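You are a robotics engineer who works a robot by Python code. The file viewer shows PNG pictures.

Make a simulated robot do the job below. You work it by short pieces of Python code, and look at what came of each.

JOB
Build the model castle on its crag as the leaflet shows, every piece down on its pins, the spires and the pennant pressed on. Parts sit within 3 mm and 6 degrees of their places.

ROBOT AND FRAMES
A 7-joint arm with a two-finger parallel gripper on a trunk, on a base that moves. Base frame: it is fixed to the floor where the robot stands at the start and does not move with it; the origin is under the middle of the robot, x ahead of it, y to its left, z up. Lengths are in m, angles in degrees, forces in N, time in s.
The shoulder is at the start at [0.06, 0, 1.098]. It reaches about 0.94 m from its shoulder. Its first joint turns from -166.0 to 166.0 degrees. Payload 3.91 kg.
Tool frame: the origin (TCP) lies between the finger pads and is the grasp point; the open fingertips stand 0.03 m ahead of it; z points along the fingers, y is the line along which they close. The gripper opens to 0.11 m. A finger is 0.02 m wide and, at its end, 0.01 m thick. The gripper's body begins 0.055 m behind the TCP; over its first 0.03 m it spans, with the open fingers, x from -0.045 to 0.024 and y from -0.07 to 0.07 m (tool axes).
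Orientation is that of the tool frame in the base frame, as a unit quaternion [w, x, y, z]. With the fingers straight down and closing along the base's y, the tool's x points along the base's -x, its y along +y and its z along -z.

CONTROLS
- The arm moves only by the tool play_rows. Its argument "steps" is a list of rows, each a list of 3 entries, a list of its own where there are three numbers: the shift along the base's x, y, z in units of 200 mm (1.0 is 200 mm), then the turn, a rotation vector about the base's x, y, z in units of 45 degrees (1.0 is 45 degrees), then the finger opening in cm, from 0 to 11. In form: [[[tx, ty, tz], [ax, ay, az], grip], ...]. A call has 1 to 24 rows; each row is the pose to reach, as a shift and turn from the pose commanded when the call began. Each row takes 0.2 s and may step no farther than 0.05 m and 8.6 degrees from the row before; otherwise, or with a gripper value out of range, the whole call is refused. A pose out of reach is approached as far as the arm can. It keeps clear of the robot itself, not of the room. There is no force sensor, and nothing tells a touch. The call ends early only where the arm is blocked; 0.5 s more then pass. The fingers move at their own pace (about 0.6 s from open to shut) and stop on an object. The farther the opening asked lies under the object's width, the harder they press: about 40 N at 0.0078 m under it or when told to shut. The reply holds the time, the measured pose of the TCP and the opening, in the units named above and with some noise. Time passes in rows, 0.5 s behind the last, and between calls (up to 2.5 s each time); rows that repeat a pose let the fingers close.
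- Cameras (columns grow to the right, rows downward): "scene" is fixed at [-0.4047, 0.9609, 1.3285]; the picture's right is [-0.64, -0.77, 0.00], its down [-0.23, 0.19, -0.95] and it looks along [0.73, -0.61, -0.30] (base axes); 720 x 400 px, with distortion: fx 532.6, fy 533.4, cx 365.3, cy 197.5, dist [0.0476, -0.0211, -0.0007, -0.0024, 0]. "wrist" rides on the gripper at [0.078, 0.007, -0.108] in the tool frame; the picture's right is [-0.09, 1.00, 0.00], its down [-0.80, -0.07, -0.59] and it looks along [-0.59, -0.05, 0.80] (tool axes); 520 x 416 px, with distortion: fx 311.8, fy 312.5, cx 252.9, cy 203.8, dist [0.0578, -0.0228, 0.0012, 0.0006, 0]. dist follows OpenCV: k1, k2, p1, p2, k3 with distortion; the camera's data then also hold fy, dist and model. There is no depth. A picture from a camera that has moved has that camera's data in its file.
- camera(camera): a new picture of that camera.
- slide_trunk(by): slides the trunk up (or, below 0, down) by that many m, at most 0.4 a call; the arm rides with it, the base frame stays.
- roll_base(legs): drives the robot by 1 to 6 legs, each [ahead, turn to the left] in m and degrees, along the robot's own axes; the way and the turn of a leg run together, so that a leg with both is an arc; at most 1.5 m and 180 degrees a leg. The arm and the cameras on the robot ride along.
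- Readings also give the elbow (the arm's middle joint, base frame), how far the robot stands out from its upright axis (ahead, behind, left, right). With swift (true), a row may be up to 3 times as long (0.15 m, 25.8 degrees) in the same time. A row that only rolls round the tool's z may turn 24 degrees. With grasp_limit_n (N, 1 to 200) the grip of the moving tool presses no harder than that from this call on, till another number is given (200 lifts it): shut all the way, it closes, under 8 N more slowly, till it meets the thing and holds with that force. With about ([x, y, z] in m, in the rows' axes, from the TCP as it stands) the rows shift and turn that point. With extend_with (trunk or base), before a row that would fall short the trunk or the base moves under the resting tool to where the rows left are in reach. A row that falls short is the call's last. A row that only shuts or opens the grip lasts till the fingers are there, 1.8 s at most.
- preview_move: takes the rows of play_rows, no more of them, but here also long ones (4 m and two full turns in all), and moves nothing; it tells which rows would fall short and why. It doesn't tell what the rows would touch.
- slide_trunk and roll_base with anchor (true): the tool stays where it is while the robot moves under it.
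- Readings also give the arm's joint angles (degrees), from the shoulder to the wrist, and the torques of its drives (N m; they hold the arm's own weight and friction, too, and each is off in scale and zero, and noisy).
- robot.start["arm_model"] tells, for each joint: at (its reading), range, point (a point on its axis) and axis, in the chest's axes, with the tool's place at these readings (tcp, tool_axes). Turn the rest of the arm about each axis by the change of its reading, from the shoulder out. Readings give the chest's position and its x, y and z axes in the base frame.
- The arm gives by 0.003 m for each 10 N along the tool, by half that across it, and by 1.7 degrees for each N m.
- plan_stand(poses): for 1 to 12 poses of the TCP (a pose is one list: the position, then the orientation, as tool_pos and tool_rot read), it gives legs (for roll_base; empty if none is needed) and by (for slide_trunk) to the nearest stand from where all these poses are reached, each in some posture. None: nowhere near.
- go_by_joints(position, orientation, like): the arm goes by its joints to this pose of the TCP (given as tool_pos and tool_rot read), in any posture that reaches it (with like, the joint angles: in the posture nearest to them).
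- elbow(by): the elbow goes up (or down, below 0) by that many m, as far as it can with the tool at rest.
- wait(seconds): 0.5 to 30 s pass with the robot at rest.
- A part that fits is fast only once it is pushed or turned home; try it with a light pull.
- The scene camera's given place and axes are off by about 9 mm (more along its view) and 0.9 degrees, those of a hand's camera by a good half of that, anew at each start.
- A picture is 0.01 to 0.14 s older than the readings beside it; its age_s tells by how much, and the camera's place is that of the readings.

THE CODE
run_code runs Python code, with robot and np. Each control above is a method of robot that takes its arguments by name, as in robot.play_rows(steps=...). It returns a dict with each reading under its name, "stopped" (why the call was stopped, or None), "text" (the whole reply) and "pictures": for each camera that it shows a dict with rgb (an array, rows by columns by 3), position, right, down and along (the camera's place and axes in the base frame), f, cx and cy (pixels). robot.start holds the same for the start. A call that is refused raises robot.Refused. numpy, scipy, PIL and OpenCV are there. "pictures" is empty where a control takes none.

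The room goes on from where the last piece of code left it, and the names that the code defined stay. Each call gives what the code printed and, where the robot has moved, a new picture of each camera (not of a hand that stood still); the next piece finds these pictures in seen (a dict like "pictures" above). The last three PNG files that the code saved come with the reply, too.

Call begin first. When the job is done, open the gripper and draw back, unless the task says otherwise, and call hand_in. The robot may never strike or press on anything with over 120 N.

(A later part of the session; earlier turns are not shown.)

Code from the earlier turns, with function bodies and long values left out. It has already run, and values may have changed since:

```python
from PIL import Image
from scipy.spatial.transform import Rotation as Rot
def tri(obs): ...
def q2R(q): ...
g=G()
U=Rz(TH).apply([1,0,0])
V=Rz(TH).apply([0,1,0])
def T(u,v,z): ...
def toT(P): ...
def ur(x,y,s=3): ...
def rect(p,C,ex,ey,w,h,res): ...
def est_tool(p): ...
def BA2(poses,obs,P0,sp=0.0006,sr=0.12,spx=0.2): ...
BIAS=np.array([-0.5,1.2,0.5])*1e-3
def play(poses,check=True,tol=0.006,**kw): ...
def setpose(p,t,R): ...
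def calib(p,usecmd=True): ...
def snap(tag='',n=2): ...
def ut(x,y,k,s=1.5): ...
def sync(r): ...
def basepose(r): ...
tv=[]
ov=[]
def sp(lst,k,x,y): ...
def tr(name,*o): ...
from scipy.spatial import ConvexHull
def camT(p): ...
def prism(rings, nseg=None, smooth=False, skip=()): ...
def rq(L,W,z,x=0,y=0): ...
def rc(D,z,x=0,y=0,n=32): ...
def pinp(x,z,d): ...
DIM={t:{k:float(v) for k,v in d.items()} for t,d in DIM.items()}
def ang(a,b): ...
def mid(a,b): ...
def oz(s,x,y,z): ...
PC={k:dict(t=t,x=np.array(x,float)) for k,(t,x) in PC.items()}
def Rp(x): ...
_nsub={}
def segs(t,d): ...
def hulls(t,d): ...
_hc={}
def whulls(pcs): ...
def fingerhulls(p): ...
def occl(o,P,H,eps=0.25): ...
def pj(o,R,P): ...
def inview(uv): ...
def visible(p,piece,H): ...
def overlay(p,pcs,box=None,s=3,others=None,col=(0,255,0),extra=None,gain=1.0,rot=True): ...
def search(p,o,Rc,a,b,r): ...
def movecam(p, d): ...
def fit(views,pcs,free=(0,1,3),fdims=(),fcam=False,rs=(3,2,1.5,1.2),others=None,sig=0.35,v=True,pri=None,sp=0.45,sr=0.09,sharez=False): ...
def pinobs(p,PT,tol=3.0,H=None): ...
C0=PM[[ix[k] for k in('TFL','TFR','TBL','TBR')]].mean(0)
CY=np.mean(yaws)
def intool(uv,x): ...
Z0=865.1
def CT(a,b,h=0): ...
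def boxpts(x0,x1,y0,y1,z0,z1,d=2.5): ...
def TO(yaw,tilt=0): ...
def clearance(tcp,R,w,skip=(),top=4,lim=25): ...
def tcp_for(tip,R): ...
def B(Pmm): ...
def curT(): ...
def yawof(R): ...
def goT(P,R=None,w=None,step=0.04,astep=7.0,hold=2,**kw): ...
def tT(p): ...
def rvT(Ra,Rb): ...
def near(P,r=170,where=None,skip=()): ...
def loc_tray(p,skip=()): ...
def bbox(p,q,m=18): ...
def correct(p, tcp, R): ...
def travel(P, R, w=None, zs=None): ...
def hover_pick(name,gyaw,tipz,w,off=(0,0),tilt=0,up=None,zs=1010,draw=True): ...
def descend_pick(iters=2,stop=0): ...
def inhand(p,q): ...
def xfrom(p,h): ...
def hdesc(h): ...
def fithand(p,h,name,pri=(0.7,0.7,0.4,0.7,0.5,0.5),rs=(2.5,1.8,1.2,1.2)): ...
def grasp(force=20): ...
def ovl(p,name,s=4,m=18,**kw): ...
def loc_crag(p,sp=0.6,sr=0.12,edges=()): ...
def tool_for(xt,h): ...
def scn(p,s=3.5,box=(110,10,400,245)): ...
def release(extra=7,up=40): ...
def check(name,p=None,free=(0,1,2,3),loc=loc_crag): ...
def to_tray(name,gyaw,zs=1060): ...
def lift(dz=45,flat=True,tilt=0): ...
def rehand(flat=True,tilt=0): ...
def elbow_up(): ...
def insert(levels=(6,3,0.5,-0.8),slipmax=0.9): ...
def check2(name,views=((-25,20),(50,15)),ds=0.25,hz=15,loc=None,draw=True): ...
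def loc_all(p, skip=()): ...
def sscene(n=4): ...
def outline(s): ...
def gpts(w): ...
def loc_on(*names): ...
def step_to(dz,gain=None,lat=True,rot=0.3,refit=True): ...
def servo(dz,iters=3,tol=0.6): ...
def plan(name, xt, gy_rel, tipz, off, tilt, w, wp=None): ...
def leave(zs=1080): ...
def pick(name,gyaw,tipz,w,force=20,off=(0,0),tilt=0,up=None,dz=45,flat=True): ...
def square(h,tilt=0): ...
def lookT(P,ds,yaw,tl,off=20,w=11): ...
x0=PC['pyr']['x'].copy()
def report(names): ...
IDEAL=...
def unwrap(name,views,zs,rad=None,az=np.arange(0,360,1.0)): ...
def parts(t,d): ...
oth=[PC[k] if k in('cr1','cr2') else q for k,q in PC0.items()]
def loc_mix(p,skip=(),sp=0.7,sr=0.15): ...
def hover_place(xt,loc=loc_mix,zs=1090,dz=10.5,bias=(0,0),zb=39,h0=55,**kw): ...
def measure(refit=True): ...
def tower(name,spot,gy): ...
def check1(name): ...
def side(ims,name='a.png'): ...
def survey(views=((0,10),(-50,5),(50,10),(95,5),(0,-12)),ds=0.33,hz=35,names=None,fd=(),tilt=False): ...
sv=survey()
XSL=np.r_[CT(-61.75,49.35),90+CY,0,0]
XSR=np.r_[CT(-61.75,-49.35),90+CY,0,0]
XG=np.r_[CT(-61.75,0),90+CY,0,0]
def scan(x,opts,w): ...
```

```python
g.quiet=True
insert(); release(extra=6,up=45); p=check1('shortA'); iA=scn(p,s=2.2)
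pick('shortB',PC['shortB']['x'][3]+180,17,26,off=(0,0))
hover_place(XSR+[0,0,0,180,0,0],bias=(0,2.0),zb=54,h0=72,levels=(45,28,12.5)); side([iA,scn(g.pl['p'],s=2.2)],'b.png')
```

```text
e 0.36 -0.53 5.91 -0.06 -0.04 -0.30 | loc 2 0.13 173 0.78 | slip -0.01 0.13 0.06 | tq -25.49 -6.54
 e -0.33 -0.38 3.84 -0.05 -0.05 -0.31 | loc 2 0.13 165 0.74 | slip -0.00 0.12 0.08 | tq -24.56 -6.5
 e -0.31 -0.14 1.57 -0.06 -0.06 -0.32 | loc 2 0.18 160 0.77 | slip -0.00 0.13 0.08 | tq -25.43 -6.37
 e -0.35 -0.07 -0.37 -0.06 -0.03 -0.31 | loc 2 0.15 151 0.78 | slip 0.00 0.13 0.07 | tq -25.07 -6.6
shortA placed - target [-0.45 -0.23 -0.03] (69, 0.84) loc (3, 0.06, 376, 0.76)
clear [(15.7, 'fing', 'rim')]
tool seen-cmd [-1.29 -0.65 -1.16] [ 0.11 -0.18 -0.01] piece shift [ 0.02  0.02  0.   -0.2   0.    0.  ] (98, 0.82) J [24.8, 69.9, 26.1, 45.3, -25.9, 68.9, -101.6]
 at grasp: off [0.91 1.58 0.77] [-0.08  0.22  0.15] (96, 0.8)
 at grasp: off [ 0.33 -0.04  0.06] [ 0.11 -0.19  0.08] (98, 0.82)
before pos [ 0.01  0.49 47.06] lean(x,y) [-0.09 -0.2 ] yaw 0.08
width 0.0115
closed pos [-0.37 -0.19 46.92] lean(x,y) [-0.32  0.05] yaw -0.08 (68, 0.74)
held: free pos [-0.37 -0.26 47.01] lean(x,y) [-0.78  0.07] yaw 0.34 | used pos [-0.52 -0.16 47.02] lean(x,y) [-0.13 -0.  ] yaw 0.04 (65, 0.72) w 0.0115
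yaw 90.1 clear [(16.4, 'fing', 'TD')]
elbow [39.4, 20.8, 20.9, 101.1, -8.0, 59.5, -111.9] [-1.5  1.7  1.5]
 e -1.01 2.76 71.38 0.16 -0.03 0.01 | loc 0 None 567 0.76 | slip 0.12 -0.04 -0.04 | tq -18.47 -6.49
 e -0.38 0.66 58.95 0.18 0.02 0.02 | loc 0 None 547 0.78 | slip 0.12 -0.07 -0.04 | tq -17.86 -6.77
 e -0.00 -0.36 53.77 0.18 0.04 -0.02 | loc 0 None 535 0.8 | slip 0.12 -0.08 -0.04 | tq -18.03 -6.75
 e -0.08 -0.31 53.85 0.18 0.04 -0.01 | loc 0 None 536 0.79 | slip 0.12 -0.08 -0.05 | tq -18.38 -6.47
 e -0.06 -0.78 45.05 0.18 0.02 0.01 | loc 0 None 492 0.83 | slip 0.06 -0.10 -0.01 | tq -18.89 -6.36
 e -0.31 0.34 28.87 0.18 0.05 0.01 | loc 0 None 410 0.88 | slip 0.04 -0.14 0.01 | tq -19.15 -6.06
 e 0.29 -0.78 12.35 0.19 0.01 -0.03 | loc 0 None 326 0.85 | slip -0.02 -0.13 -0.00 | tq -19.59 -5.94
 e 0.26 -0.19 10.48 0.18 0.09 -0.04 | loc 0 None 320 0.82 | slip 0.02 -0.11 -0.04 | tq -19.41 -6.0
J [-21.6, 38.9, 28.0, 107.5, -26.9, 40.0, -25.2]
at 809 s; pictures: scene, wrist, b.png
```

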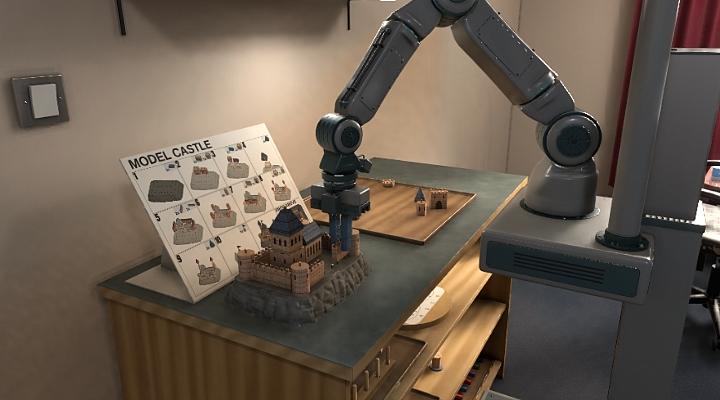

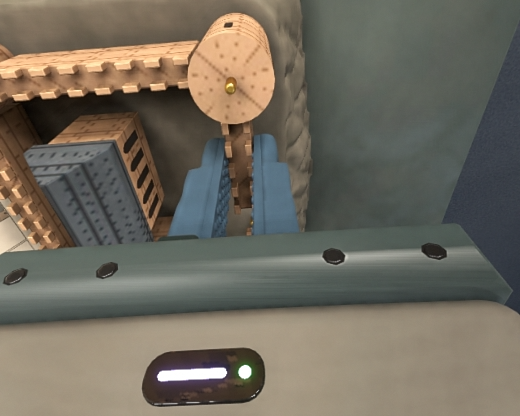

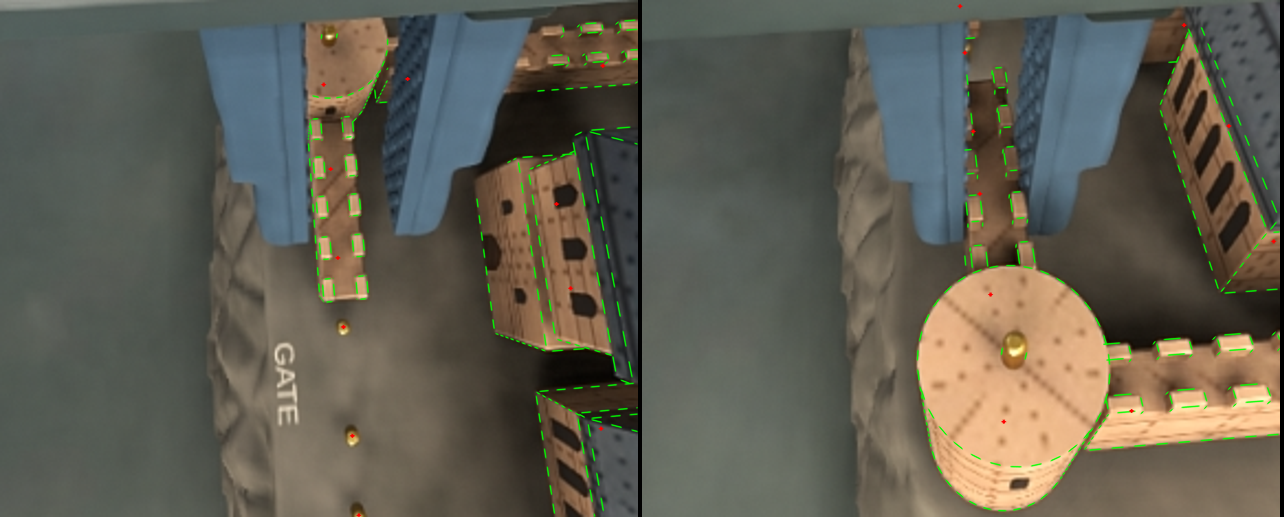

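```python
insert(); release(extra=6,up=55)
sv=survey(views=((0,15),(60,10),(-40,5)),ds=0.31,hz=20,names=['shortA','shortB','TB','TD'])
g.quiet=False
pick('gate',PC['gate']['x'][3]+180,32,42,off=(2,0),tilt=14,up=40)
```

```text
e 0.22 0.44 5.66 0.17 0.04 0.00 | loc 0 None 299 0.85 | slip -0.01 -0.12 -0.02 | tq -19.19 -5.85
 e 0.14 0.16 3.10 0.16 -0.03 0.16 | loc 0 None 281 0.83 | slip -0.02 -0.10 -0.02 | tq -19.48 -7.22
 e 0.09 0.32 0.87 0.17 0.03 0.04 | loc 0 None 273 0.85 | slip 0.00 -0.11 -0.02 | tq -20.01 -5.93
 e 0.08 0.35 -0.28 0.18 0.03 -0.01 | loc 0 None 272 0.82 | slip -0.02 -0.08 -0.02 | tq -19.65 -5.73
shortA  off [-0.38 -0.15 -0.51] yaw -0.0 (237, 0.86)
shortB  off [ 0.19 -0.01 -0.57] yaw 0.3 (248, 0.88)
TB      off [-0.56  0.52 -0.28] yaw 0.0 (73, 0.88)
TD      off [-0.49  0.17 -0.45] yaw 0.0 (117, 0.93)
clear []
tool seen-cmd [ 0.18  0.05 -0.76] [-0.19 -0.04  0.08] piece shift [ 0.04 -0.03  0.   -0.29  0.    0.  ] (89, 0.92) J [38.0, 23.7, 4.0, 132.9, 32.8, 20.8, -97.6]
 at grasp: off [-0.2  -0.13  0.76] [-0.14 -0.06 -0.15] (87, 0.87)
 at grasp: off [ 0.1  -0.13 -0.03] [0.22 0.17 0.29] (94, 0.81)
before pos [ 5.78 -0.17 61.51] lean(x,y) [-13.84   0.28] yaw 0.30
width 0.0279
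closed pos [ 5.85 -0.47 61.29] lean(x,y) [-13.91   0.24] yaw -0.07 (86, 0.88)
held: free pos [ 5.76 -0.55 61.35] lean(x,y) [-13.89   0.34] yaw -0.13 | used pos [ 5.74 -0.41 61.43] lean(x,y) [-13.89   0.13] yaw -0.04 (86, 0.77) w 0.0279
at 842 s; pictures: scene, wrist, a.png
```

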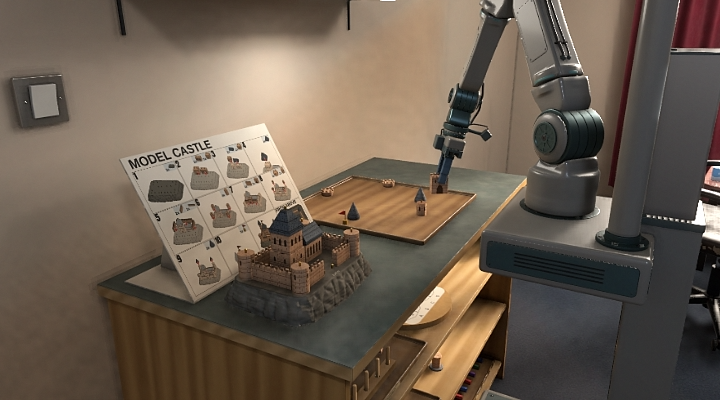

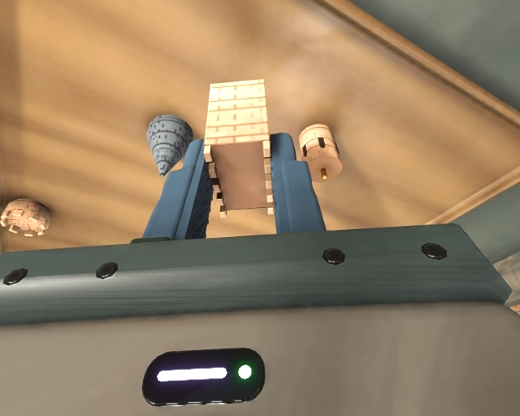

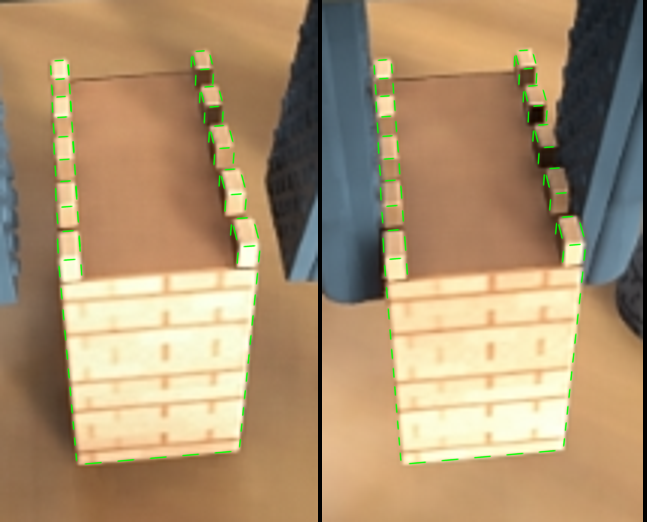

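```python
hover_place(XG+[0,-0.08,0,180,0,0],slow=True,zb=37,h0=58,levels=(31,27,19,12.5)); iA=scn(g.pl['p'],s=2.2)
insert(); release(extra=7,up=45); p=check1('gate'); side([iA,scn(p,s=2.2)],'b.png')
```

```text
yaw 90.0 clear [(11.1, 'fing', 'shortB'), (15.5, 'fing', 'keep'), (15.5, 'fing', 'pyr')]
 e -1.66 0.76 58.29 0.04 -0.40 -0.20 | loc 0 None 344 0.83 | slip 0.02 0.06 -0.05 | tq -18.75 -6.64
 e -0.15 -0.51 41.42 0.09 -0.32 -0.16 | loc 0 None 339 0.82 | slip 0.01 0.08 0.00 | tq -18.78 -6.7
 e 0.36 -0.66 36.88 -0.01 -0.41 -0.21 | loc 0 None 337 0.84 | slip 0.01 0.09 0.00 | tq -18.77 -6.6
 e -0.39 -0.18 37.43 0.04 -0.34 -0.16 | loc 0 None 341 0.87 | slip 0.01 0.08 0.02 | tq -18.6 -6.78
 e -0.48 0.10 30.94 0.05 -0.38 -0.15 | loc 0 None 326 0.83 | slip -0.06 0.08 0.03 | tq -18.78 -6.66
 e -0.35 0.51 27.36 0.03 -0.31 -0.18 | loc 0 None 319 0.84 | slip -0.04 0.10 0.03 | tq -19.13 -6.49
 e 0.20 0.20 18.71 0.01 -0.32 -0.15 | loc 0 None 288 0.82 | slip -0.07 0.12 0.03 | tq -18.88 -6.58
 e 0.20 1.03 12.98 0.02 -0.29 -0.17 | loc 0 None 276 0.83 | slip -0.09 0.13 0.05 | tq -19.67 -6.41
 e 0.96 0.69 10.34 0.03 -0.24 -0.24 | loc 0 None 278 0.8 | slip -0.08 0.09 0.03 | tq -19.52 -6.27
J [-20.3, 37.7, 29.0, 108.1, -14.8, 29.0, -35.2]
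 e -0.10 -0.15 5.12 0.03 -0.29 -0.13 | loc 0 None 282 0.83 | slip -0.07 0.10 0.04 | tq -19.43 -6.16
 e -0.48 -0.16 2.48 0.01 -0.31 -0.15 | loc 0 None 273 0.84 | slip -0.09 0.09 0.05 | tq -18.93 -6.35
 e 0.10 -0.53 0.13 0.01 -0.32 -0.18 | loc 0 None 276 0.8 | slip -0.11 0.08 0.03 | tq -19.65 -6.15
 e 0.10 -0.54 0.09 0.02 -0.32 -0.20 | loc 0 None 281 0.81 | slip -0.14 0.10 0.05 | tq -19.36 -6.35
gate placed - target [ 0.02 -0.21  0.11] (86, 0.92) loc (0, None, 452, 0.85)
at 866 s; pictures: scene, wrist, b.png
```

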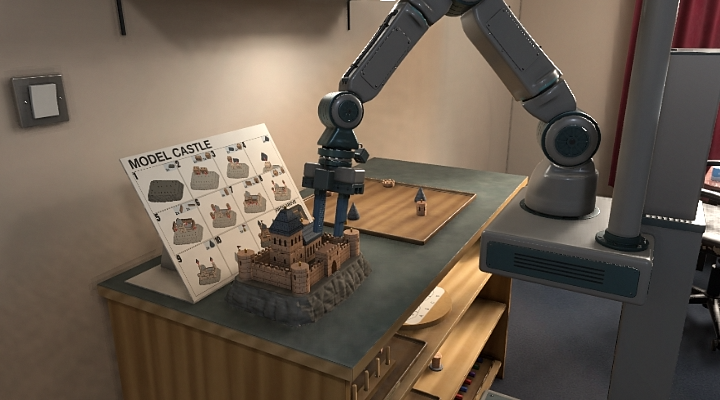

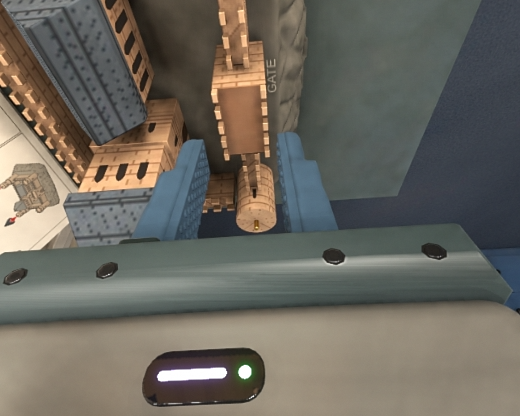

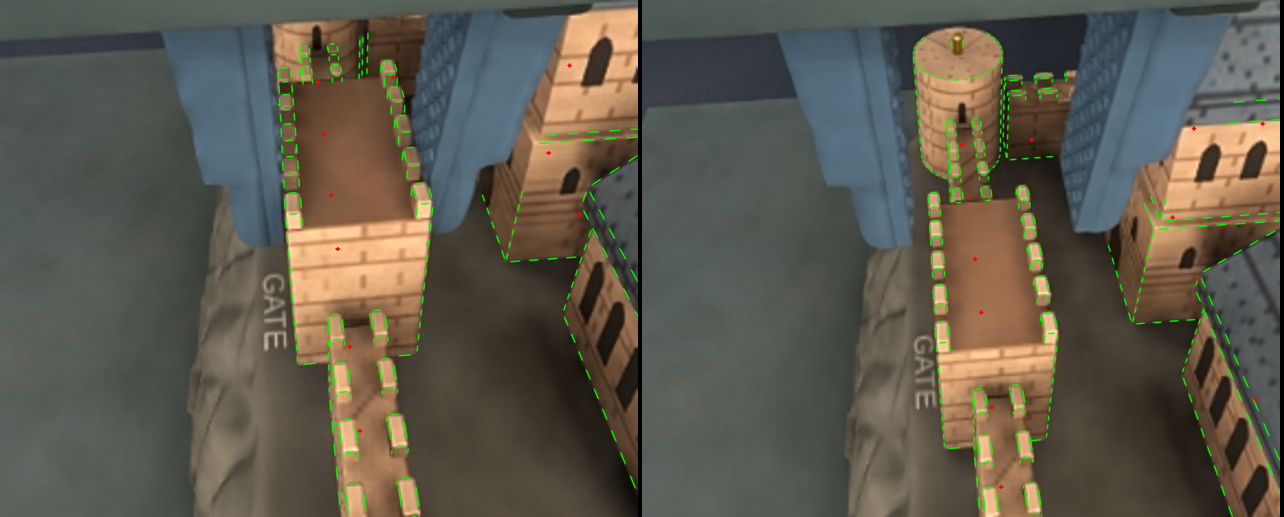

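```python
leave(); travel(np.array([640,-350,1040.]),TO(0))
kv=[lookT(PC['cr2']['x'][:3]+[0,0,8],0.20,yw,tl) for yw,tl in[(0,42),(50,30)]]
kv+=[lookT(PC['sp1']['x'][:3]+[0,22,18],0.215,yw,tl) for yw,tl in[(20,35),(80,30)]]
for p in kv: loc_tray(p)
side([ovl(kv[0],'cr2',s=4.5,m=8,gain=1.2),ovl(kv[1],'cr2',s=4.5,m=8,gain=1.2)],'a.png')
side([ovl(kv[2],'sp1',s=4,m=8,gain=1.4),ovl(kv[2],'pen',s=4,m=35,gain=1.2),ovl(kv[3],'pen',s=4,m=35,gain=1.2)],'b.png')
```

```text
at 883 s; pictures: scene, wrist, a.png, b.png
```

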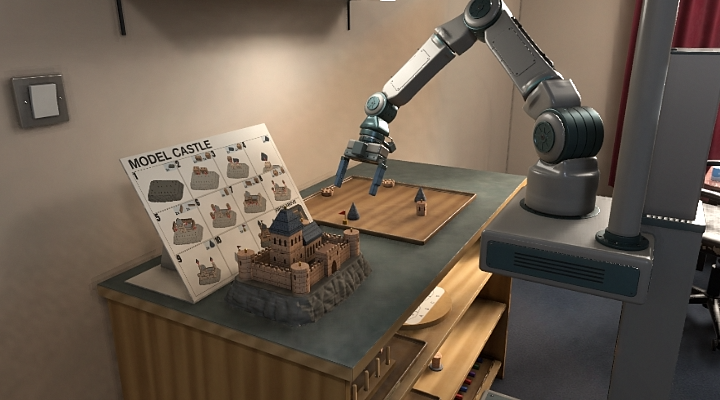

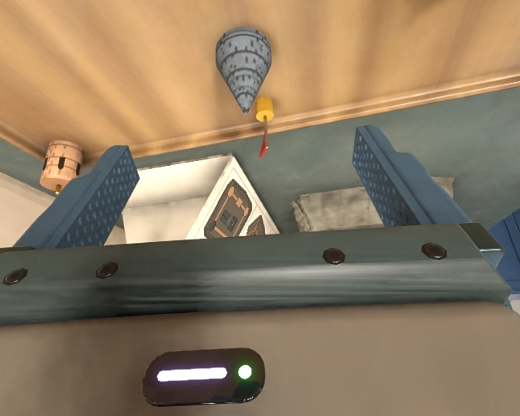

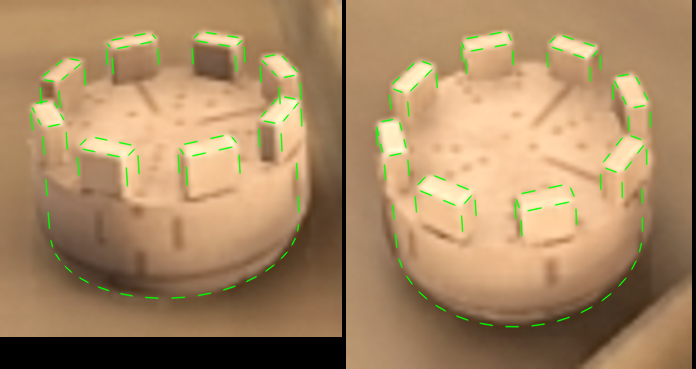

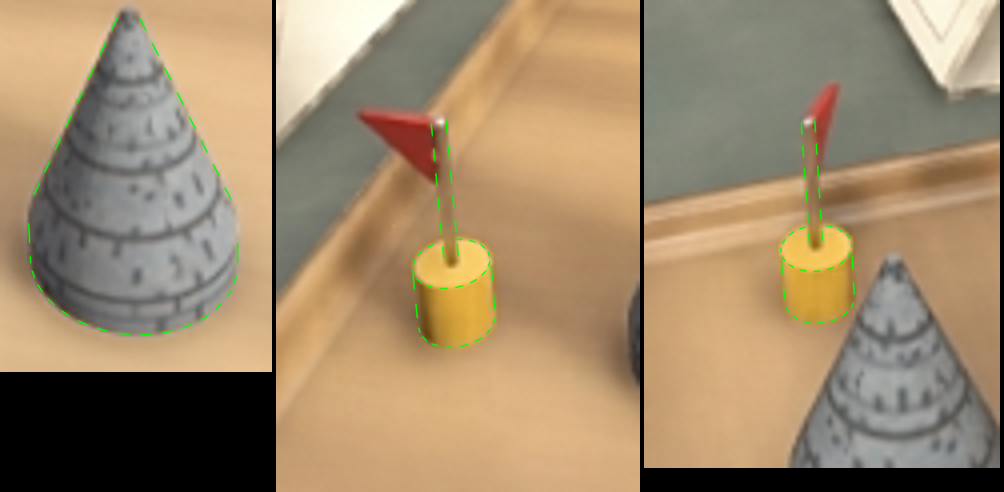

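```python
_parts5=parts
def parts(t,d):
    if t=='crownm':
        o=_parts5(t,d); o[0]=prism([rc(d['D0'],0),rc(d['D'],d['h']),rc(d['D'],d['H'])],smooth=True,skip=(2,)); return o
    return _parts5(t,d)
DIM['crownm']=dict(DIM['crownm']); DIM['crownm'].update(D=37.,D0=32.5,h=3.5); _nsub.pop('crownm'); _hc.clear()
fit(kv[:2]+tv+ov,[PC['cr1'],PC['cr2']],fdims=[('crownm',k) for k in DIM['crownm']],others=oth,rs=(1.8,1.5,1.2,1.2)); print({k:round(float(v),2) for k,v in DIM['crownm'].items()})
def unz(p,name,m,s,x,y):
    b=bbox(p,PC[name],m); return (b[2]-x/s-.5,b[3]-y/s-.5)
X,e=tri([(kv[2],unz(kv[2],'pen',35,4,358-276,114)),(kv[3],unz(kv[3],'pen',35,4,838-644,84)),(ov[0],ur(79,674)),sp(tv,5,1008,952)]); ft=toT(X)*1e3; print(ft,e,ft-PC['pen']['x'][:3],ang(PC['pen']['x'],ft))
PC['pen']['x'][3]=ang(PC['pen']['x'],ft)
IDEAL.update(cr1=(-61.79,91.65,50,None),cr2=(-61.79,-91.65,50,None),tur1=(61.79,91.65,50,None),tur2=(61.79,-91.65,50,None),sp1=(61.79,91.65,86,None),sp2=(61.79,-91.65,86,None),pen=(10.08,33.85,124.7,None))
side([ovl(kv[0],'cr2',s=3.5,m=8,gain=1.2),ovl(kv[1],'cr2',s=3.5,m=8,gain=1.2)],'b.png')
goT(np.r_[curT()[:2],1010]); travel(np.array([680,-300,1010.]),TO(20))
pick('cr2',PC['cr2']['x'][3],3,49,up=30)
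```

```text
crownm [ 830.5  -270.76  824.2    28.5     0.      0.  ] sd [0.1  0.06 0.3 ] n,inl (501, 0.75)
crownm [ 705.7  -441.92  824.2    14.79    0.      0.  ] sd [0.06 0.05 0.2 ] n,inl (517, 0.8)
{'D': 36.59, 'H': 14.47, 'mt': 3.06, 'ml': 6.9, 'r': 16.49, 'mh': 4.97, 'D0': 32.34, 'h': 3.11}
[665.2015 -64.1137 856.973 ] [np.float64(0.5225663907312845), np.float64(0.8310244274759799), np.float64(1.4054211198421331), np.float64(1.3824772040447515)] [ 9.3777 19.5935 32.773 ] 64.42371023607278
clear [(-3.8, 'fing', 'rim')]
tool seen-cmd [-0.17 -0.72  0.18] [-0.06 -0.1   0.14] piece shift [ 0.  0.  0. -0.  0.  0.] (70, 0.81) J [31.2, 56.3, 6.3, 72.0, -6.6, 51.9, -38.7]
 at grasp: off [-0.18  1.51  1.78] [-0.32 -0.02  0.01] (69, 0.7)
STOPPED/OFF None 0.00781338236019591 time_s: 892.4
tool_pos: [0.819, -0.1431, 0.8633]
tool_rot: [0.001, -0.316, 0.949, -0.005]
width: 0.0494
joint angles: [30.6, 58.6, 5.7, 71.7, -7.0, 49.8, -38.0]
joint torques: [0.42, -18.02, 0.12, -4.62, -0.1, -1.05, 0.0]
elbow: [0.5282, -0.1287, 1.2636]
joints allow a turn about the tool's z of: [240.0, -160.0]
trunk travel left (down, up): [-0.543, 0.067]
robot x, y, heading: [0.129, -0.1061, 22.0]
stands out: [0.68, 0.251, 0.258, 0.353]
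chest position: [0.1293, -0.1025, 1.0989]
chest axes: [[0.9282, 0.3721, 0.0013], [-0.3721, 0.9282, -0.0008], [-0.0015, 0.0003, 1.0]]
Traceback (most recent call last):
  File "code40", line 10, in descend_pick
    P,R=correct(p,k['tcp']+[0,0,stop],k['R']); goT(P,R,step=0.004,hold=3)
                                               ~~~^^^^^^^^^^^^^^^^^^^^^^^
  File "code39", line 5, in goT
    return move(B(P),R,w,step=step,astep=astep,hold=hold,v=False,**kw)
  File "code4", line 35, in move
    r=play(ps,**kw)
  File "code21", line 16, in play
    raise RuntimeError('stopped')
RuntimeError: stopped
at 892 s; pictures: scene, wrist, b.png
```

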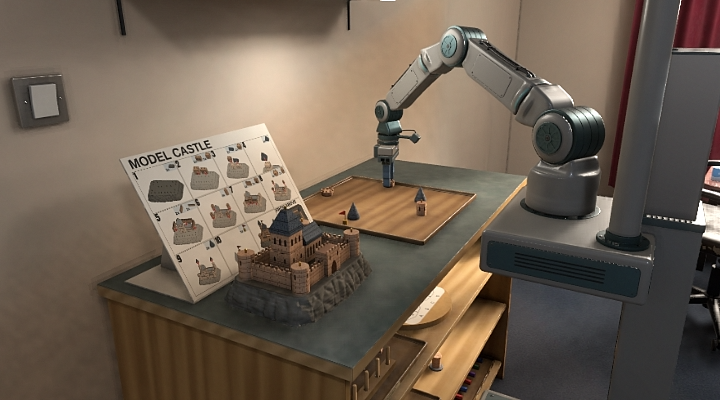

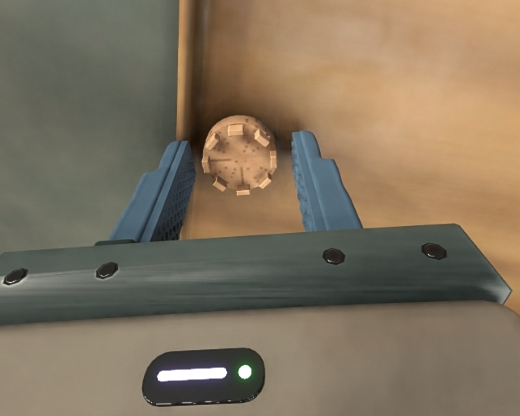

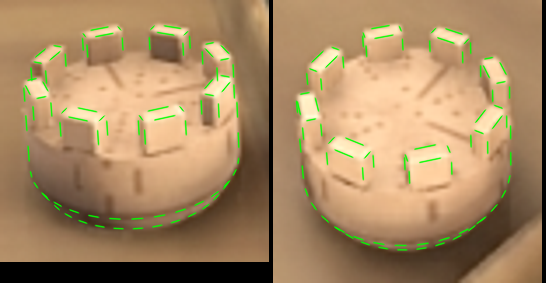

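```python
goT(curT()+[0,0,35],TO(14.8),step=0.01,hold=3)
_hover_pick=hover_pick
def hover_pick(name,gyaw,tipz,w,off=(0,0),tilt=0,**kw):
    x=PC[name]['x']; R=TO(gyaw,tilt); d=Rp(x)@np.array([off[0],off[1],0.]); tcp=tcp_for([x[0]+d[0],x[1]+d[1],x[2]+tipz],R)
    for dz in(0,15,40):
        cl=clearance(tcp+[0,0,dz],R,w,skip=[name])
        if cl and cl[0][0]<3: raise RuntimeError('tight %s'%cl)
    return _hover_pick(name,gyaw,tipz,w,off=off,tilt=tilt,**kw)
rim=[np.unique(ConvexHull(boxpts(*b,500)).equations.round(5),axis=0) for b in[(420,870,-61,-48,815,835),(420,870,-486,-471,815,835),(420,433,-484,-48,815,835),(858,872,-484,-48,815,835)]]
rest=[k for k,q in PC.items() if q['where']=='tray']; x0={k:PC[k]['x'].copy() for k in rest}
goT(curT()+[-30,30,90]); vv=[lookT(np.array([u,v,835.]),0.33,0,0) for u,v in[(600,-330),(740,-330),(740,-160),(600,-180)]]
fit(vv,[PC[k] for k in rest],fcam=True,v=False,sp=0.4)
for k in rest: print(k,(PC[k]['x']-x0[k])[[0,1,3]].round(2),PC[k]['q'])
for n in('cr2','cr1','tur2','tur1','sp1','sp2','pen'):
    x=PC[n]['x']; per={'cr':45,'tu':60,'sp':45,'pe':90}[n[:2]]; w={'cr':47,'tu':39,'sp':45,'pe':24}[n[:2]]; tz={'cr':3,'tu':18,'sp':1,'pe':1.5}[n[:2]]
    print(n,[(round(float(gy)),(clearance(tcp_for(x[:3]+[0,0,tz],TO(gy)),TO(gy),w,skip=[n],top=1) or [(99,)])[0]) for gy in np.arange(x[3]%per-180,180,per) if -100<gy<125])
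```

```text
STOPPED/OFF None 0.008198780397107778 time_s: 893.9
tool_pos: [0.8193, -0.1459, 0.8906]
tool_rot: [-0.002, -0.315, 0.949, 0.007]
width: 0.0499
joint angles: [31.5, 56.3, 6.6, 71.2, -6.2, 53.2, -39.1]
joint torques: [-0.17, -25.63, 0.86, -7.27, -0.04, 0.05, 0.04]
elbow: [0.5195, -0.1315, 1.2793]
joints allow a turn about the tool's z of: [240.0, -160.0]
trunk travel left (down, up): [-0.543, 0.067]
robot x, y, heading: [0.129, -0.1061, 22.0]
stands out: [0.68, 0.251, 0.258, 0.357]
chest position: [0.1317, -0.1027, 1.0994]
chest axes: [[0.9283, 0.3718, 0.0], [-0.3718, 0.9283, 0.0], [0.0001, 0.0, 1.0]]
Traceback (most recent call last):
  File "code81", line 2, in <module>
    goT(curT()+[0,0,35],TO(14.8),step=0.01,hold=3)
    ~~~^^^^^^^^^^^^^^^^^^^^^^^^^^^^^^^^^^^^^^^^^^^
  File "code39", line 5, in goT
    return move(B(P),R,w,step=step,astep=astep,hold=hold,v=False,**kw)
  File "code4", line 35, in move
    r=play(ps,**kw)
  File "code21", line 16, in play
    raise RuntimeError('stopped')
RuntimeError: stopped
at 894 s; pictures: scene, wrist
```

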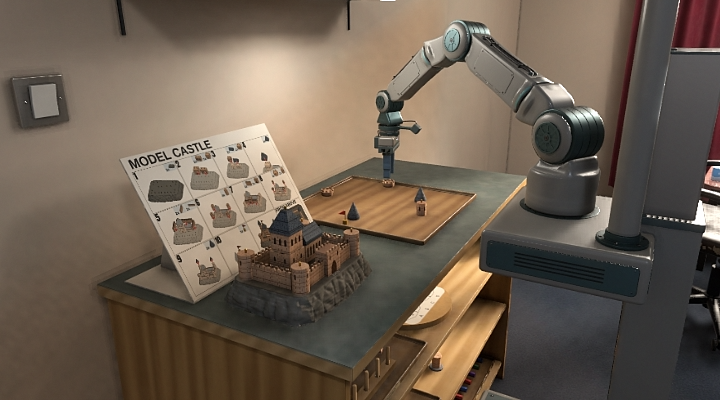

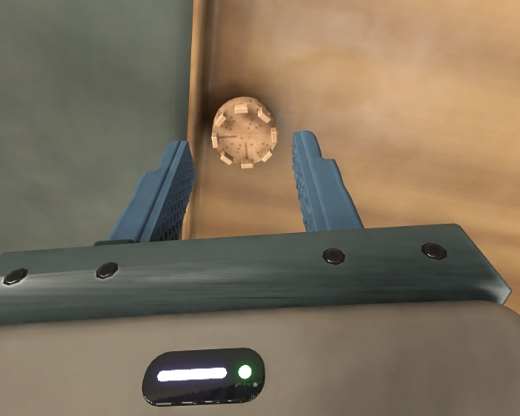

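```python
_hover_pick=hover_pick
def hover_pick(name,gyaw,tipz,w,off=(0,0),tilt=0,**kw):
    x=PC[name]['x']; R=TO(gyaw,tilt); d=Rp(x)@np.array([off[0],off[1],0.]); tcp=tcp_for([x[0]+d[0],x[1]+d[1],x[2]+tipz],R)
    for dz in(0,15,40):
        cl=clearance(tcp+[0,0,dz],R,w,skip=[name])
        if cl and cl[0][0]<3: raise RuntimeError('tight %s'%cl)
    return _hover_pick(name,gyaw,tipz,w,off=off,tilt=tilt,**kw)
rim=[np.unique(ConvexHull(boxpts(*b,500)).equations.round(5),axis=0) for b in[(420,870,-61,-48,815,835),(420,870,-486,-471,815,835),(420,433,-484,-48,815,835),(858,872,-484,-48,815,835)]]
rest=[k for k,q in PC.items() if q['where']=='tray']; x0={k:PC[k]['x'].copy() for k in rest}
goT(curT()+[-30,30,90]); vv=[lookT(np.array([u,v,835.]),0.33,0,0) for u,v in[(600,-330),(740,-330),(740,-160),(600,-180)]]
dp=np.mean([np.array(p['tool_pos'])-BIAS-p['cmd_p'] for p in vv],0); dr=np.mean([(q2R(p['tool_rot'])*p['cmd_R'].inv()).as_rotvec() for p in vv],0); print('cmd offset',dp*1e3,np.degrees(dr))
g.p=g.p+dp; g.R=Rot.from_rotvec(dr)*g.R
for p in vv: calib(p,False)
fit(vv,[PC[k] for k in rest],fcam=True,v=False,sp=0.4)
for k in rest: print(k,(PC[k]['x']-x0[k])[[0,1,3]].round(2),PC[k]['q'])
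for n in('cr2','cr1','tur2','tur1','sp1','sp2','pen'):
    x=PC[n]['x']; per={'cr':45,'tu':60,'sp':45,'pe':90}[n[:2]]; w={'cr':47,'tu':39,'sp':45,'pe':24}[n[:2]]; tz={'cr':3,'tu':18,'sp':1,'pe':1.5}[n[:2]]
    print(n,[(round(float(gy)),(clearance(tcp_for(x[:3]+[0,0,tz],TO(gy)),TO(gy),w,skip=[n],top=1) or [(99,)])[0]) for gy in np.arange(x[3]%per-180,180,per) if -100<gy<125])
Image.fromarray(np.hstack([rect(vv[k],T(0.70,v,0.834),-V,U,0.26,0.36,0.0005) for k,v in((2,-0.15),(1,-0.39))])).save('a.png')
```

```text
cmd offset [-1.0343  2.1611  0.5764] [-0.1179  0.0063 -0.0991]
tur1 [0.31 0.4  0.  ] (21, 0.86)
tur2 [0.71 0.04 0.  ] (115, 0.9)
sp1 [0.25 0.4  0.  ] (68, 0.97)
sp2 [0.59 0.32 0.  ] (49, 0.98)
cr1 [ 0.96 -0.25  0.38] (147, 0.77)
cr2 [ 0.77 -0.27 -0.04] (161, 0.81)
pen [0.23 0.61 0.  ] (73, 0.86)
cr2 [(-75, (10.1, 'fing', 'rim')), (-30, (-5.9, 'fing', 'rim')), (15, (-6.9, 'fing', 'rim')), (60, (2.7, 'fing', 'rim')), (105, (10.1, 'fing', 'rim'))]
cr1 [(-61, (-7.0, 'fing', 'rim')), (-16, (7.1, 'fing', 'rim')), (29, (1.0, 'fing', 'rim')), (74, (-6.9, 'fing', 'rim')), (119, (-7.0, 'fing', 'rim'))]
tur2 [(-69, (-42.3, 'cam', 'leaflet')), (-9, (-6.9, 'body', 'leaflet')), (51, (-3.7, 'upper', 'leaflet')), (111, (1.3, 'upper', 'leaflet'))]
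tur1 [(-87, (99,)), (-27, (99,)), (33, (99,)), (93, (99,))]
sp1 [(-90, (99,)), (-45, (18.6, 'fing', 'pen')), (0, (8.2, 'fing', 'pen')), (45, (15.4, 'fing', 'pen')), (90, (99,))]
sp2 [(-90, (99,)), (-45, (99,)), (0, (99,)), (45, (99,)), (90, (99,))]
pen [(-26, (-2.8, 'fing', 'rim')), (64, (3.0, 'fing', 'rim'))]
at 902 s; pictures: scene, wrist, a.png
```

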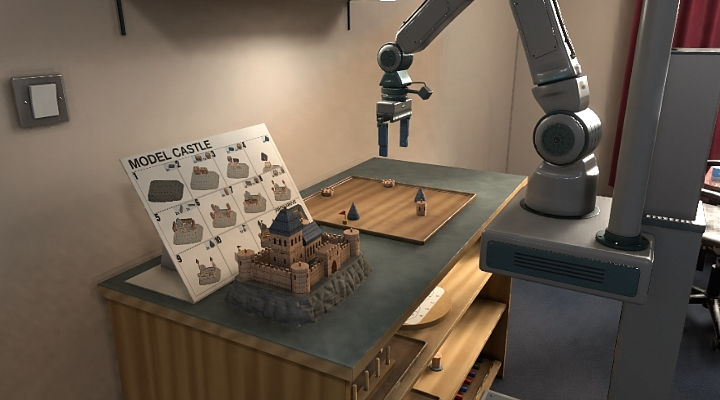

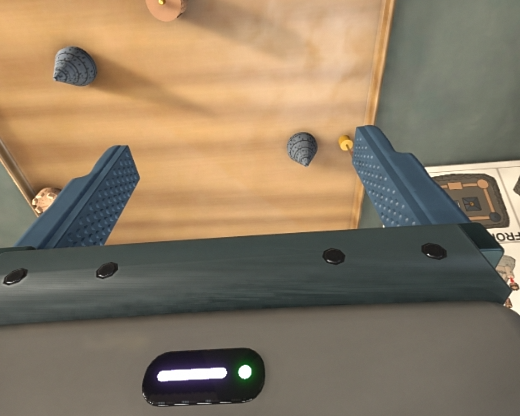

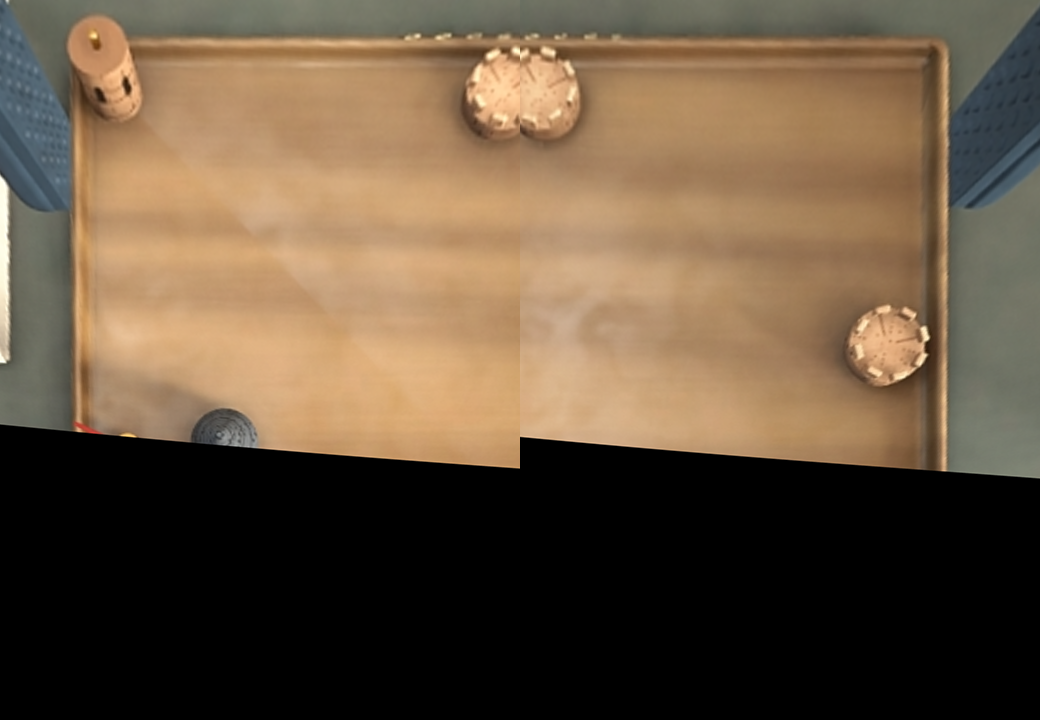

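```python
rim=[np.unique(ConvexHull(boxpts(*b,500)).equations.round(5),axis=0) for b in[(420,862,-65,-54,815,835),(420,862,-475,-462,815,835),(420,435,-475,-54,815,835),(851,862,-475,-54,815,835)]]
def on(base,h,yaw,k=0.6):
    # target over the pin of a placed part, drawn a little toward the ideal place
    x=PC[base]['x']; I=CT(*IDEAL[base][:2]); xy=x[:2]+np.clip((I[:2]-x[:2])*(1-k),-.3,.3); return np.r_[xy,Z0+h,yaw,0,0]
pick('cr2',90,3,47,up=30,flat=False)
hover_place(on('TD',49.6,CY-45),ytol=1.0,h0=45); Image.fromarray(scn(g.pl['p'],s=2.6)).save('b.png')
```

```text
clear [(9.5, 'fing', 'rim')]
tool seen-cmd [ 0.63 -0.71 -0.84] [-0.07  0.    0.13] piece shift [-0.04  0.03  0.   -0.    0.    0.  ] (71, 0.77) J [38.1, 57.9, 19.1, 71.5, -20.1, 53.8, -105.9]
 at grasp: off [ 0.79 -0.83  0.52] [-0.07 -0.02  0.14] (73, 0.78)
 at grasp: off [ 0.35 -0.11 -0.37] [-0.03 -0.06 -0.24] (71, 0.86)
before pos [-0.13  0.39 32.63] lean(x,y) [ 0.03 -0.06] yaw -104.99
width 0.0358
closed pos [ 0.39 -0.2  32.76] lean(x,y) [ 0.15 -0.06] yaw -104.69 (71, 0.8)
held: free pos [ 0.3  -0.3  32.81] lean(x,y) [0.24 0.06] yaw -104.63 | used pos [ 0.39 -0.27 32.67] lean(x,y) [ 0.05 -0.07] yaw -104.95 (72, 0.69) w 0.0358
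yaw 30.2 clear [(5.2, 'fing', 'TD'), (18.9, 'fing', 'sideB'), (19.4, 'fing', 'shortB')]
elbow [49.9, 29.1, 23.4, 88.7, -12.0, 65.0, -113.9] [1.3 0.2 1.6]
 e 0.36 -1.46 44.37 0.33 -0.13 0.09 | loc 0 None 411 0.83 | slip 0.07 -0.11 0.02 | tq -16.43 -7.06
 e 0.53 -0.31 15.78 0.36 -0.01 0.04 | loc 0 None 317 0.85 | slip -0.03 -0.11 0.02 | tq -17.69 -6.19
 e 0.34 -1.26 11.04 -0.14 -0.04 0.05 | loc 0 None 290 0.82 | slip -0.01 -0.12 0.01 | tq -17.55 -6.22
 e -0.56 0.72 10.87 -0.13 -0.01 0.05 | loc 0 None 281 0.84 | slip -0.03 -0.13 0.03 | tq -17.26 -5.98
 e -0.29 0.60 10.06 -0.13 -0.03 0.05 | loc 0 None 282 0.84 | slip -0.04 -0.12 0.04 | tq -17.84 -6.23
J [-17.2, 31.9, 28.1, 112.1, -22.0, 41.4, 28.3]
at 926 s; pictures: scene, wrist, a.png, b.png
```

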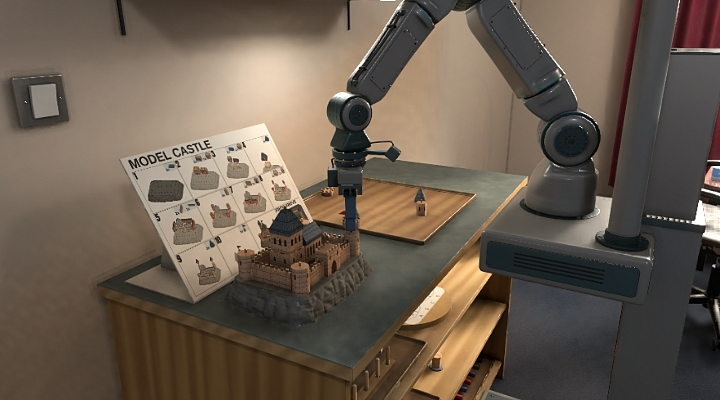

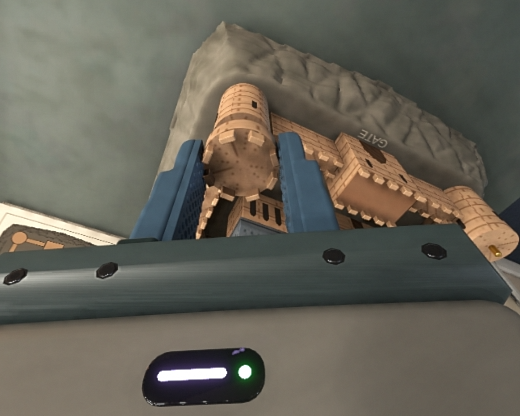

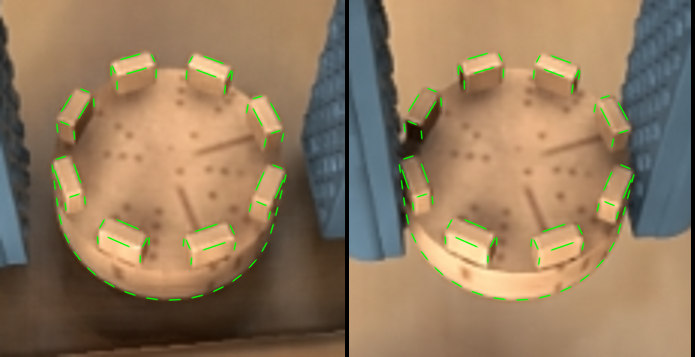

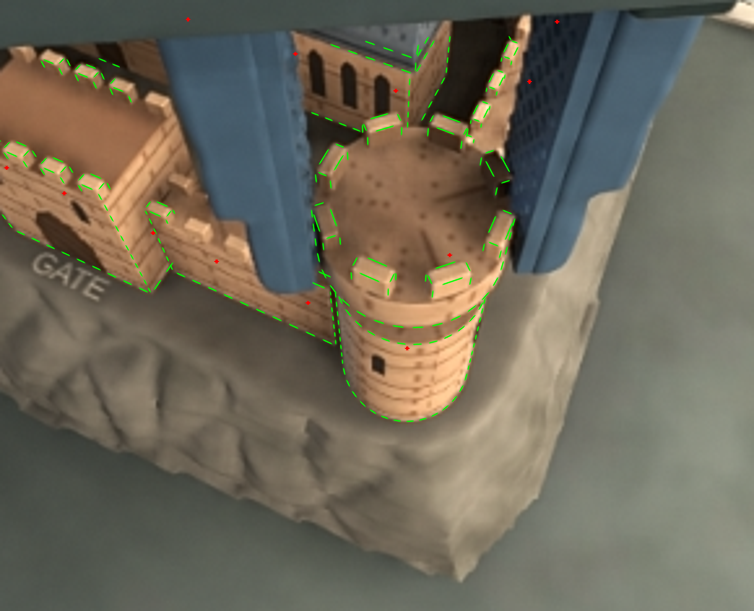

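```python
g.quiet=True
insert(); release(extra=7,up=40); p=check1('cr2'); iA=scn(p,s=2.0)
pick('cr1',0,3,47,up=30,flat=False)
hover_place(on('TB',49.6,CY),ytol=1.0,h0=45); insert(); release(extra=7,up=40); p=check1('cr1'); side([iA,scn(p,s=2.0)],'b.png')
```

```text
e 0.37 0.87 6.14 -0.15 -0.02 0.05 | loc 0 None 260 0.83 | slip -0.01 -0.12 0.03 | tq -17.4 -6.27
 e -0.35 0.63 2.80 -0.11 -0.04 0.09 | loc 0 None 229 0.82 | slip 0.20 -0.11 -0.07 | tq -17.2 -6.14
 e -0.49 -0.14 -0.24 -0.14 -0.03 0.05 | loc 0 None 203 0.76 | slip 0.16 -0.08 -0.06 | tq -17.55 -5.99
 e -0.35 -0.08 -0.81 -0.14 -0.01 0.03 | loc 0 None 203 0.79 | slip 0.18 -0.08 -0.07 | tq -16.75 -5.47
cr2 placed - target [-0.77 -0.43  0.02] (72, 0.78) loc (0, None, 423, 0.84)
elbow [14.8, 12.7, 23.9, 114.8, -6.2, 53.5, -8.3] [-0.6  0.6 -1.5]
clear [(9.2, 'fing', 'rim')]
tool seen-cmd [-0.54  0.32 -0.24] [ 0.18 -0.06  0.19] piece shift [-0.   -0.04  0.   -0.49  0.    0.  ] (70, 0.79) J [15.1, 68.1, 12.7, 47.8, -12.7, 65.1, -5.3]
 at grasp: off [ 2.27 -0.92  0.03] [-0.09 -0.13 -0.09] (69, 0.71)
 at grasp: off [ 0.01 -0.03  0.21] [-0.09 -0.14 -0.08] (69, 0.78)
before pos [ 0.09  0.09 33.21] lean(x,y) [-0.14 -0.09] yaw 151.04
width 0.0356
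closed pos [-0.05 -0.25 33.23] lean(x,y) [ 0.06 -0.03] yaw 150.73 (72, 0.72)
held: free pos [-0.13 -0.26 33.26] lean(x,y) [0.41 0.05] yaw 150.79 | used pos [-0.01 -0.23 33.22] lean(x,y) [-0.11 -0.08] yaw 151.01 (70, 0.74) w 0.0356
yaw -28.9 clear [(5.1, 'fing', 'TB'), (19.7, 'fing', 'sideA'), (19.9, 'fing', 'shortA')]
 e 0.53 -0.16 44.76 0.41 -0.16 -0.13 | loc 0 None 387 0.88 | slip -0.07 -0.15 -0.09 | tq -22.74 -7.94
 e 0.36 -1.81 15.64 0.45 -0.17 -0.10 | loc 0 None 246 0.86 | slip -0.10 -0.17 -0.10 | tq -23.6 -7.49
 e -0.47 0.42 9.93 -0.05 -0.17 -0.10 | loc 0 None 213 0.85 | slip -0.21 -0.15 -0.03 | tq -23.66 -7.27
 e -0.43 0.59 10.80 -0.04 -0.17 -0.11 | loc 0 None 218 0.9 | slip -0.22 -0.17 -0.02 | tq -23.39 -7.42
 e 0.16 0.22 10.49 -0.04 -0.15 -0.13 | loc 0 None 216 0.9 | slip -0.19 -0.15 -0.05 | tq -23.15 -7.21
J [-39.6, 46.9, 22.2, 81.3, -19.9, 55.8, 95.5]
 e 0.01 -0.21 5.46 -0.04 -0.17 -0.09 | loc 0 None 192 0.91 | slip -0.15 -0.16 -0.06 | tq -23.34 -7.3
 e 0.18 0.19 3.42 -0.05 -0.16 -0.10 | loc 0 None 178 0.91 | slip -0.12 -0.14 -0.09 | tq -23.72 -7.14
 e 0.50 -0.14 0.34 -0.02 -0.13 -0.10 | loc 0 None 159 0.85 | slip -0.05 -0.12 -0.13 | tq -23.34 -7.51
 e 0.54 0.00 -0.18 -0.03 -0.08 -0.14 | loc 0 None 160 0.84 | slip -0.05 -0.12 -0.13 | tq -22.36 -6.3
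cr1 placed - target [ 0.44 -0.23  0.38] (69, 0.75) loc (0, None, 366, 0.85)
at 968 s; pictures: scene, wrist, b.png
```

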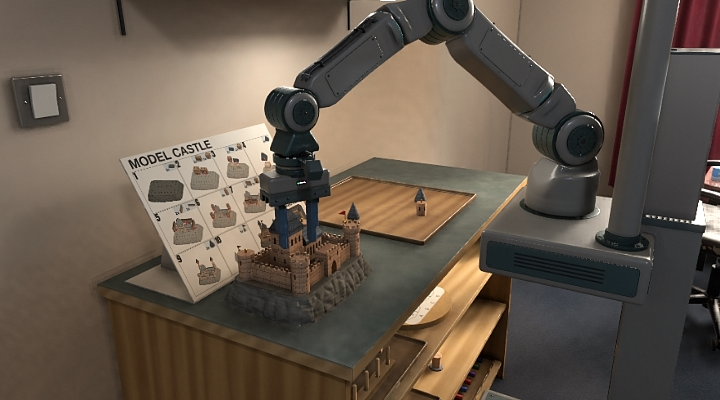

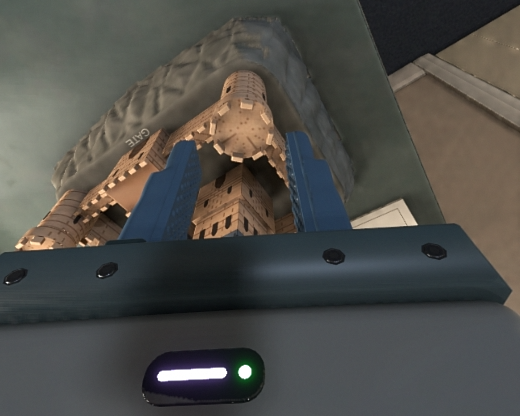

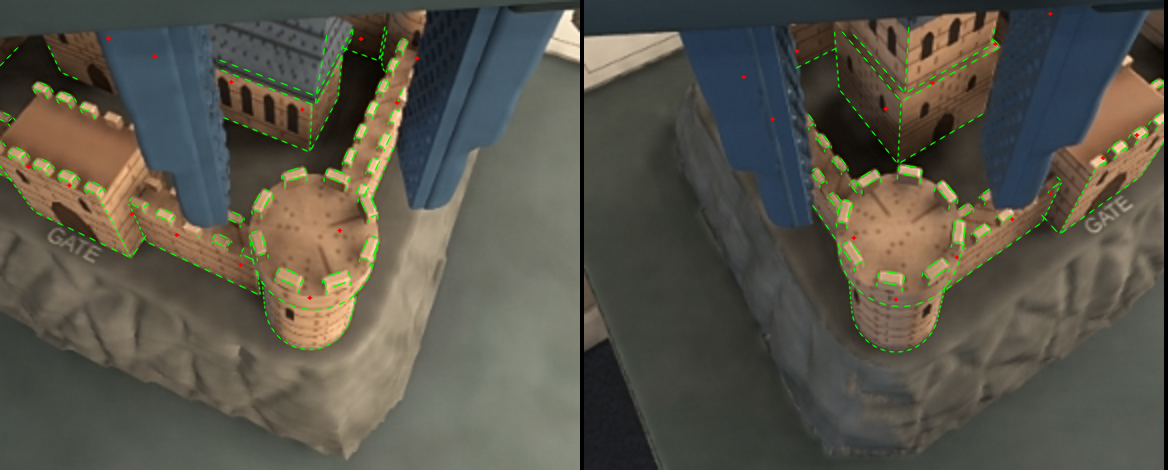

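```python
pick('tur1',PC['tur1']['x'][3],18,40,flat=False); iA=ovl(snap('held'),'tur1',s=2.5) if False else None
hover_place(on('TA',49.7,CY),ytol=9,h0=45); iA=scn(g.pl['p'],s=2.0); insert(); release(extra=7,up=40); p=check1('tur1'); side([iA,scn(p,s=2.0)],'b.png')
```

```text
elbow [18.6, 13.4, 28.4, 114.2, -7.4, 54.1, -6.9] [ 0.3  0.8 -0.1]
clear []
tool seen-cmd [-0.37 -2.2  -0.91] [ 0.2  -0.11  0.28] piece shift [0.08 0.04 0.   0.   0.   0.  ] (60, 0.92) J [30.0, 28.7, 16.8, 129.8, -19.2, 23.7, -30.6]
 at grasp: off [0.55 0.83 0.7 ] [-0.36  0.03 -0.22] (62, 0.87)
 at grasp: off [-0.12  0.18  0.12] [ 0.06  0.26 -0.15] (62, 0.89)
before pos [-0.16 -0.38 48.12] lean(x,y) [0.19 0.19] yaw 179.85
width 0.0254
closed pos [-0.19 -0.45 48.04] lean(x,y) [-0.29  0.22] yaw 179.85 (47, 0.98)
held: free pos [-0.22 -0.45 48.1 ] lean(x,y) [-0.32  0.23] yaw 179.85 | used pos [-0.42 -0.44 48.1 ] lean(x,y) [0.08 0.2 ] yaw 179.85 (49, 0.96) w 0.0254
yaw -0.1 clear [(13.5, 'fing', 'TA'), (18.6, 'fing', 'pyr'), (21.0, 'fing', 'upper')]
elbow [29.4, 4.7, 34.7, 122.8, -2.9, 53.2, -26.2] [ 0.4 -0.2  0.6]
 e 0.14 -0.26 45.47 0.07 -0.03 -0.00 | loc 0 None 442 0.85 | slip 0.09 -0.01 0.11 | tq -26.88 -7.66
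 e 0.82 -0.60 14.92 0.12 -0.05 -0.01 | loc 0 None 375 0.89 | slip 0.09 0.11 0.07 | tq -26.71 -8.04
 e -0.02 0.38 10.43 0.13 -0.04 0.00 | loc 0 None 368 0.86 | slip 0.09 0.12 0.07 | tq -26.13 -7.78
 e -0.30 -0.61 10.51 0.12 -0.04 -0.02 | loc 0 None 368 0.84 | slip 0.09 0.12 0.07 | tq -26.89 -7.87
 e -0.35 -0.19 10.34 0.14 -0.05 -0.04 | loc 0 None 365 0.85 | slip 0.09 0.12 0.06 | tq -26.66 -7.64
J [-32.8, 59.7, 28.1, 54.5, -25.3, 70.6, 56.4]
 e -0.63 -0.02 4.98 0.08 -0.02 -0.04 | loc 0 None 364 0.88 | slip 0.09 0.12 0.07 | tq -26.44 -7.78
 e -0.34 0.30 2.72 0.07 -0.03 -0.04 | loc 0 None 346 0.84 | slip 0.10 0.13 0.07 | tq -27.01 -7.69
 e -0.64 -0.44 0.25 0.11 -0.02 -0.03 | loc 0 None 345 0.83 | slip 0.11 0.12 0.06 | tq -26.57 -7.97
 e -0.15 -0.08 -1.04 0.10 -0.06 -0.05 | loc 0 None 341 0.9 | slip -0.02 -0.01 0.11 | tq -26.54 -7.53
tur1 placed - target [-0.77  0.07  0.  ] (58, 0.86) loc (0, None, 421, 0.87)
at 1003 s; pictures: scene, wrist, b.png
```

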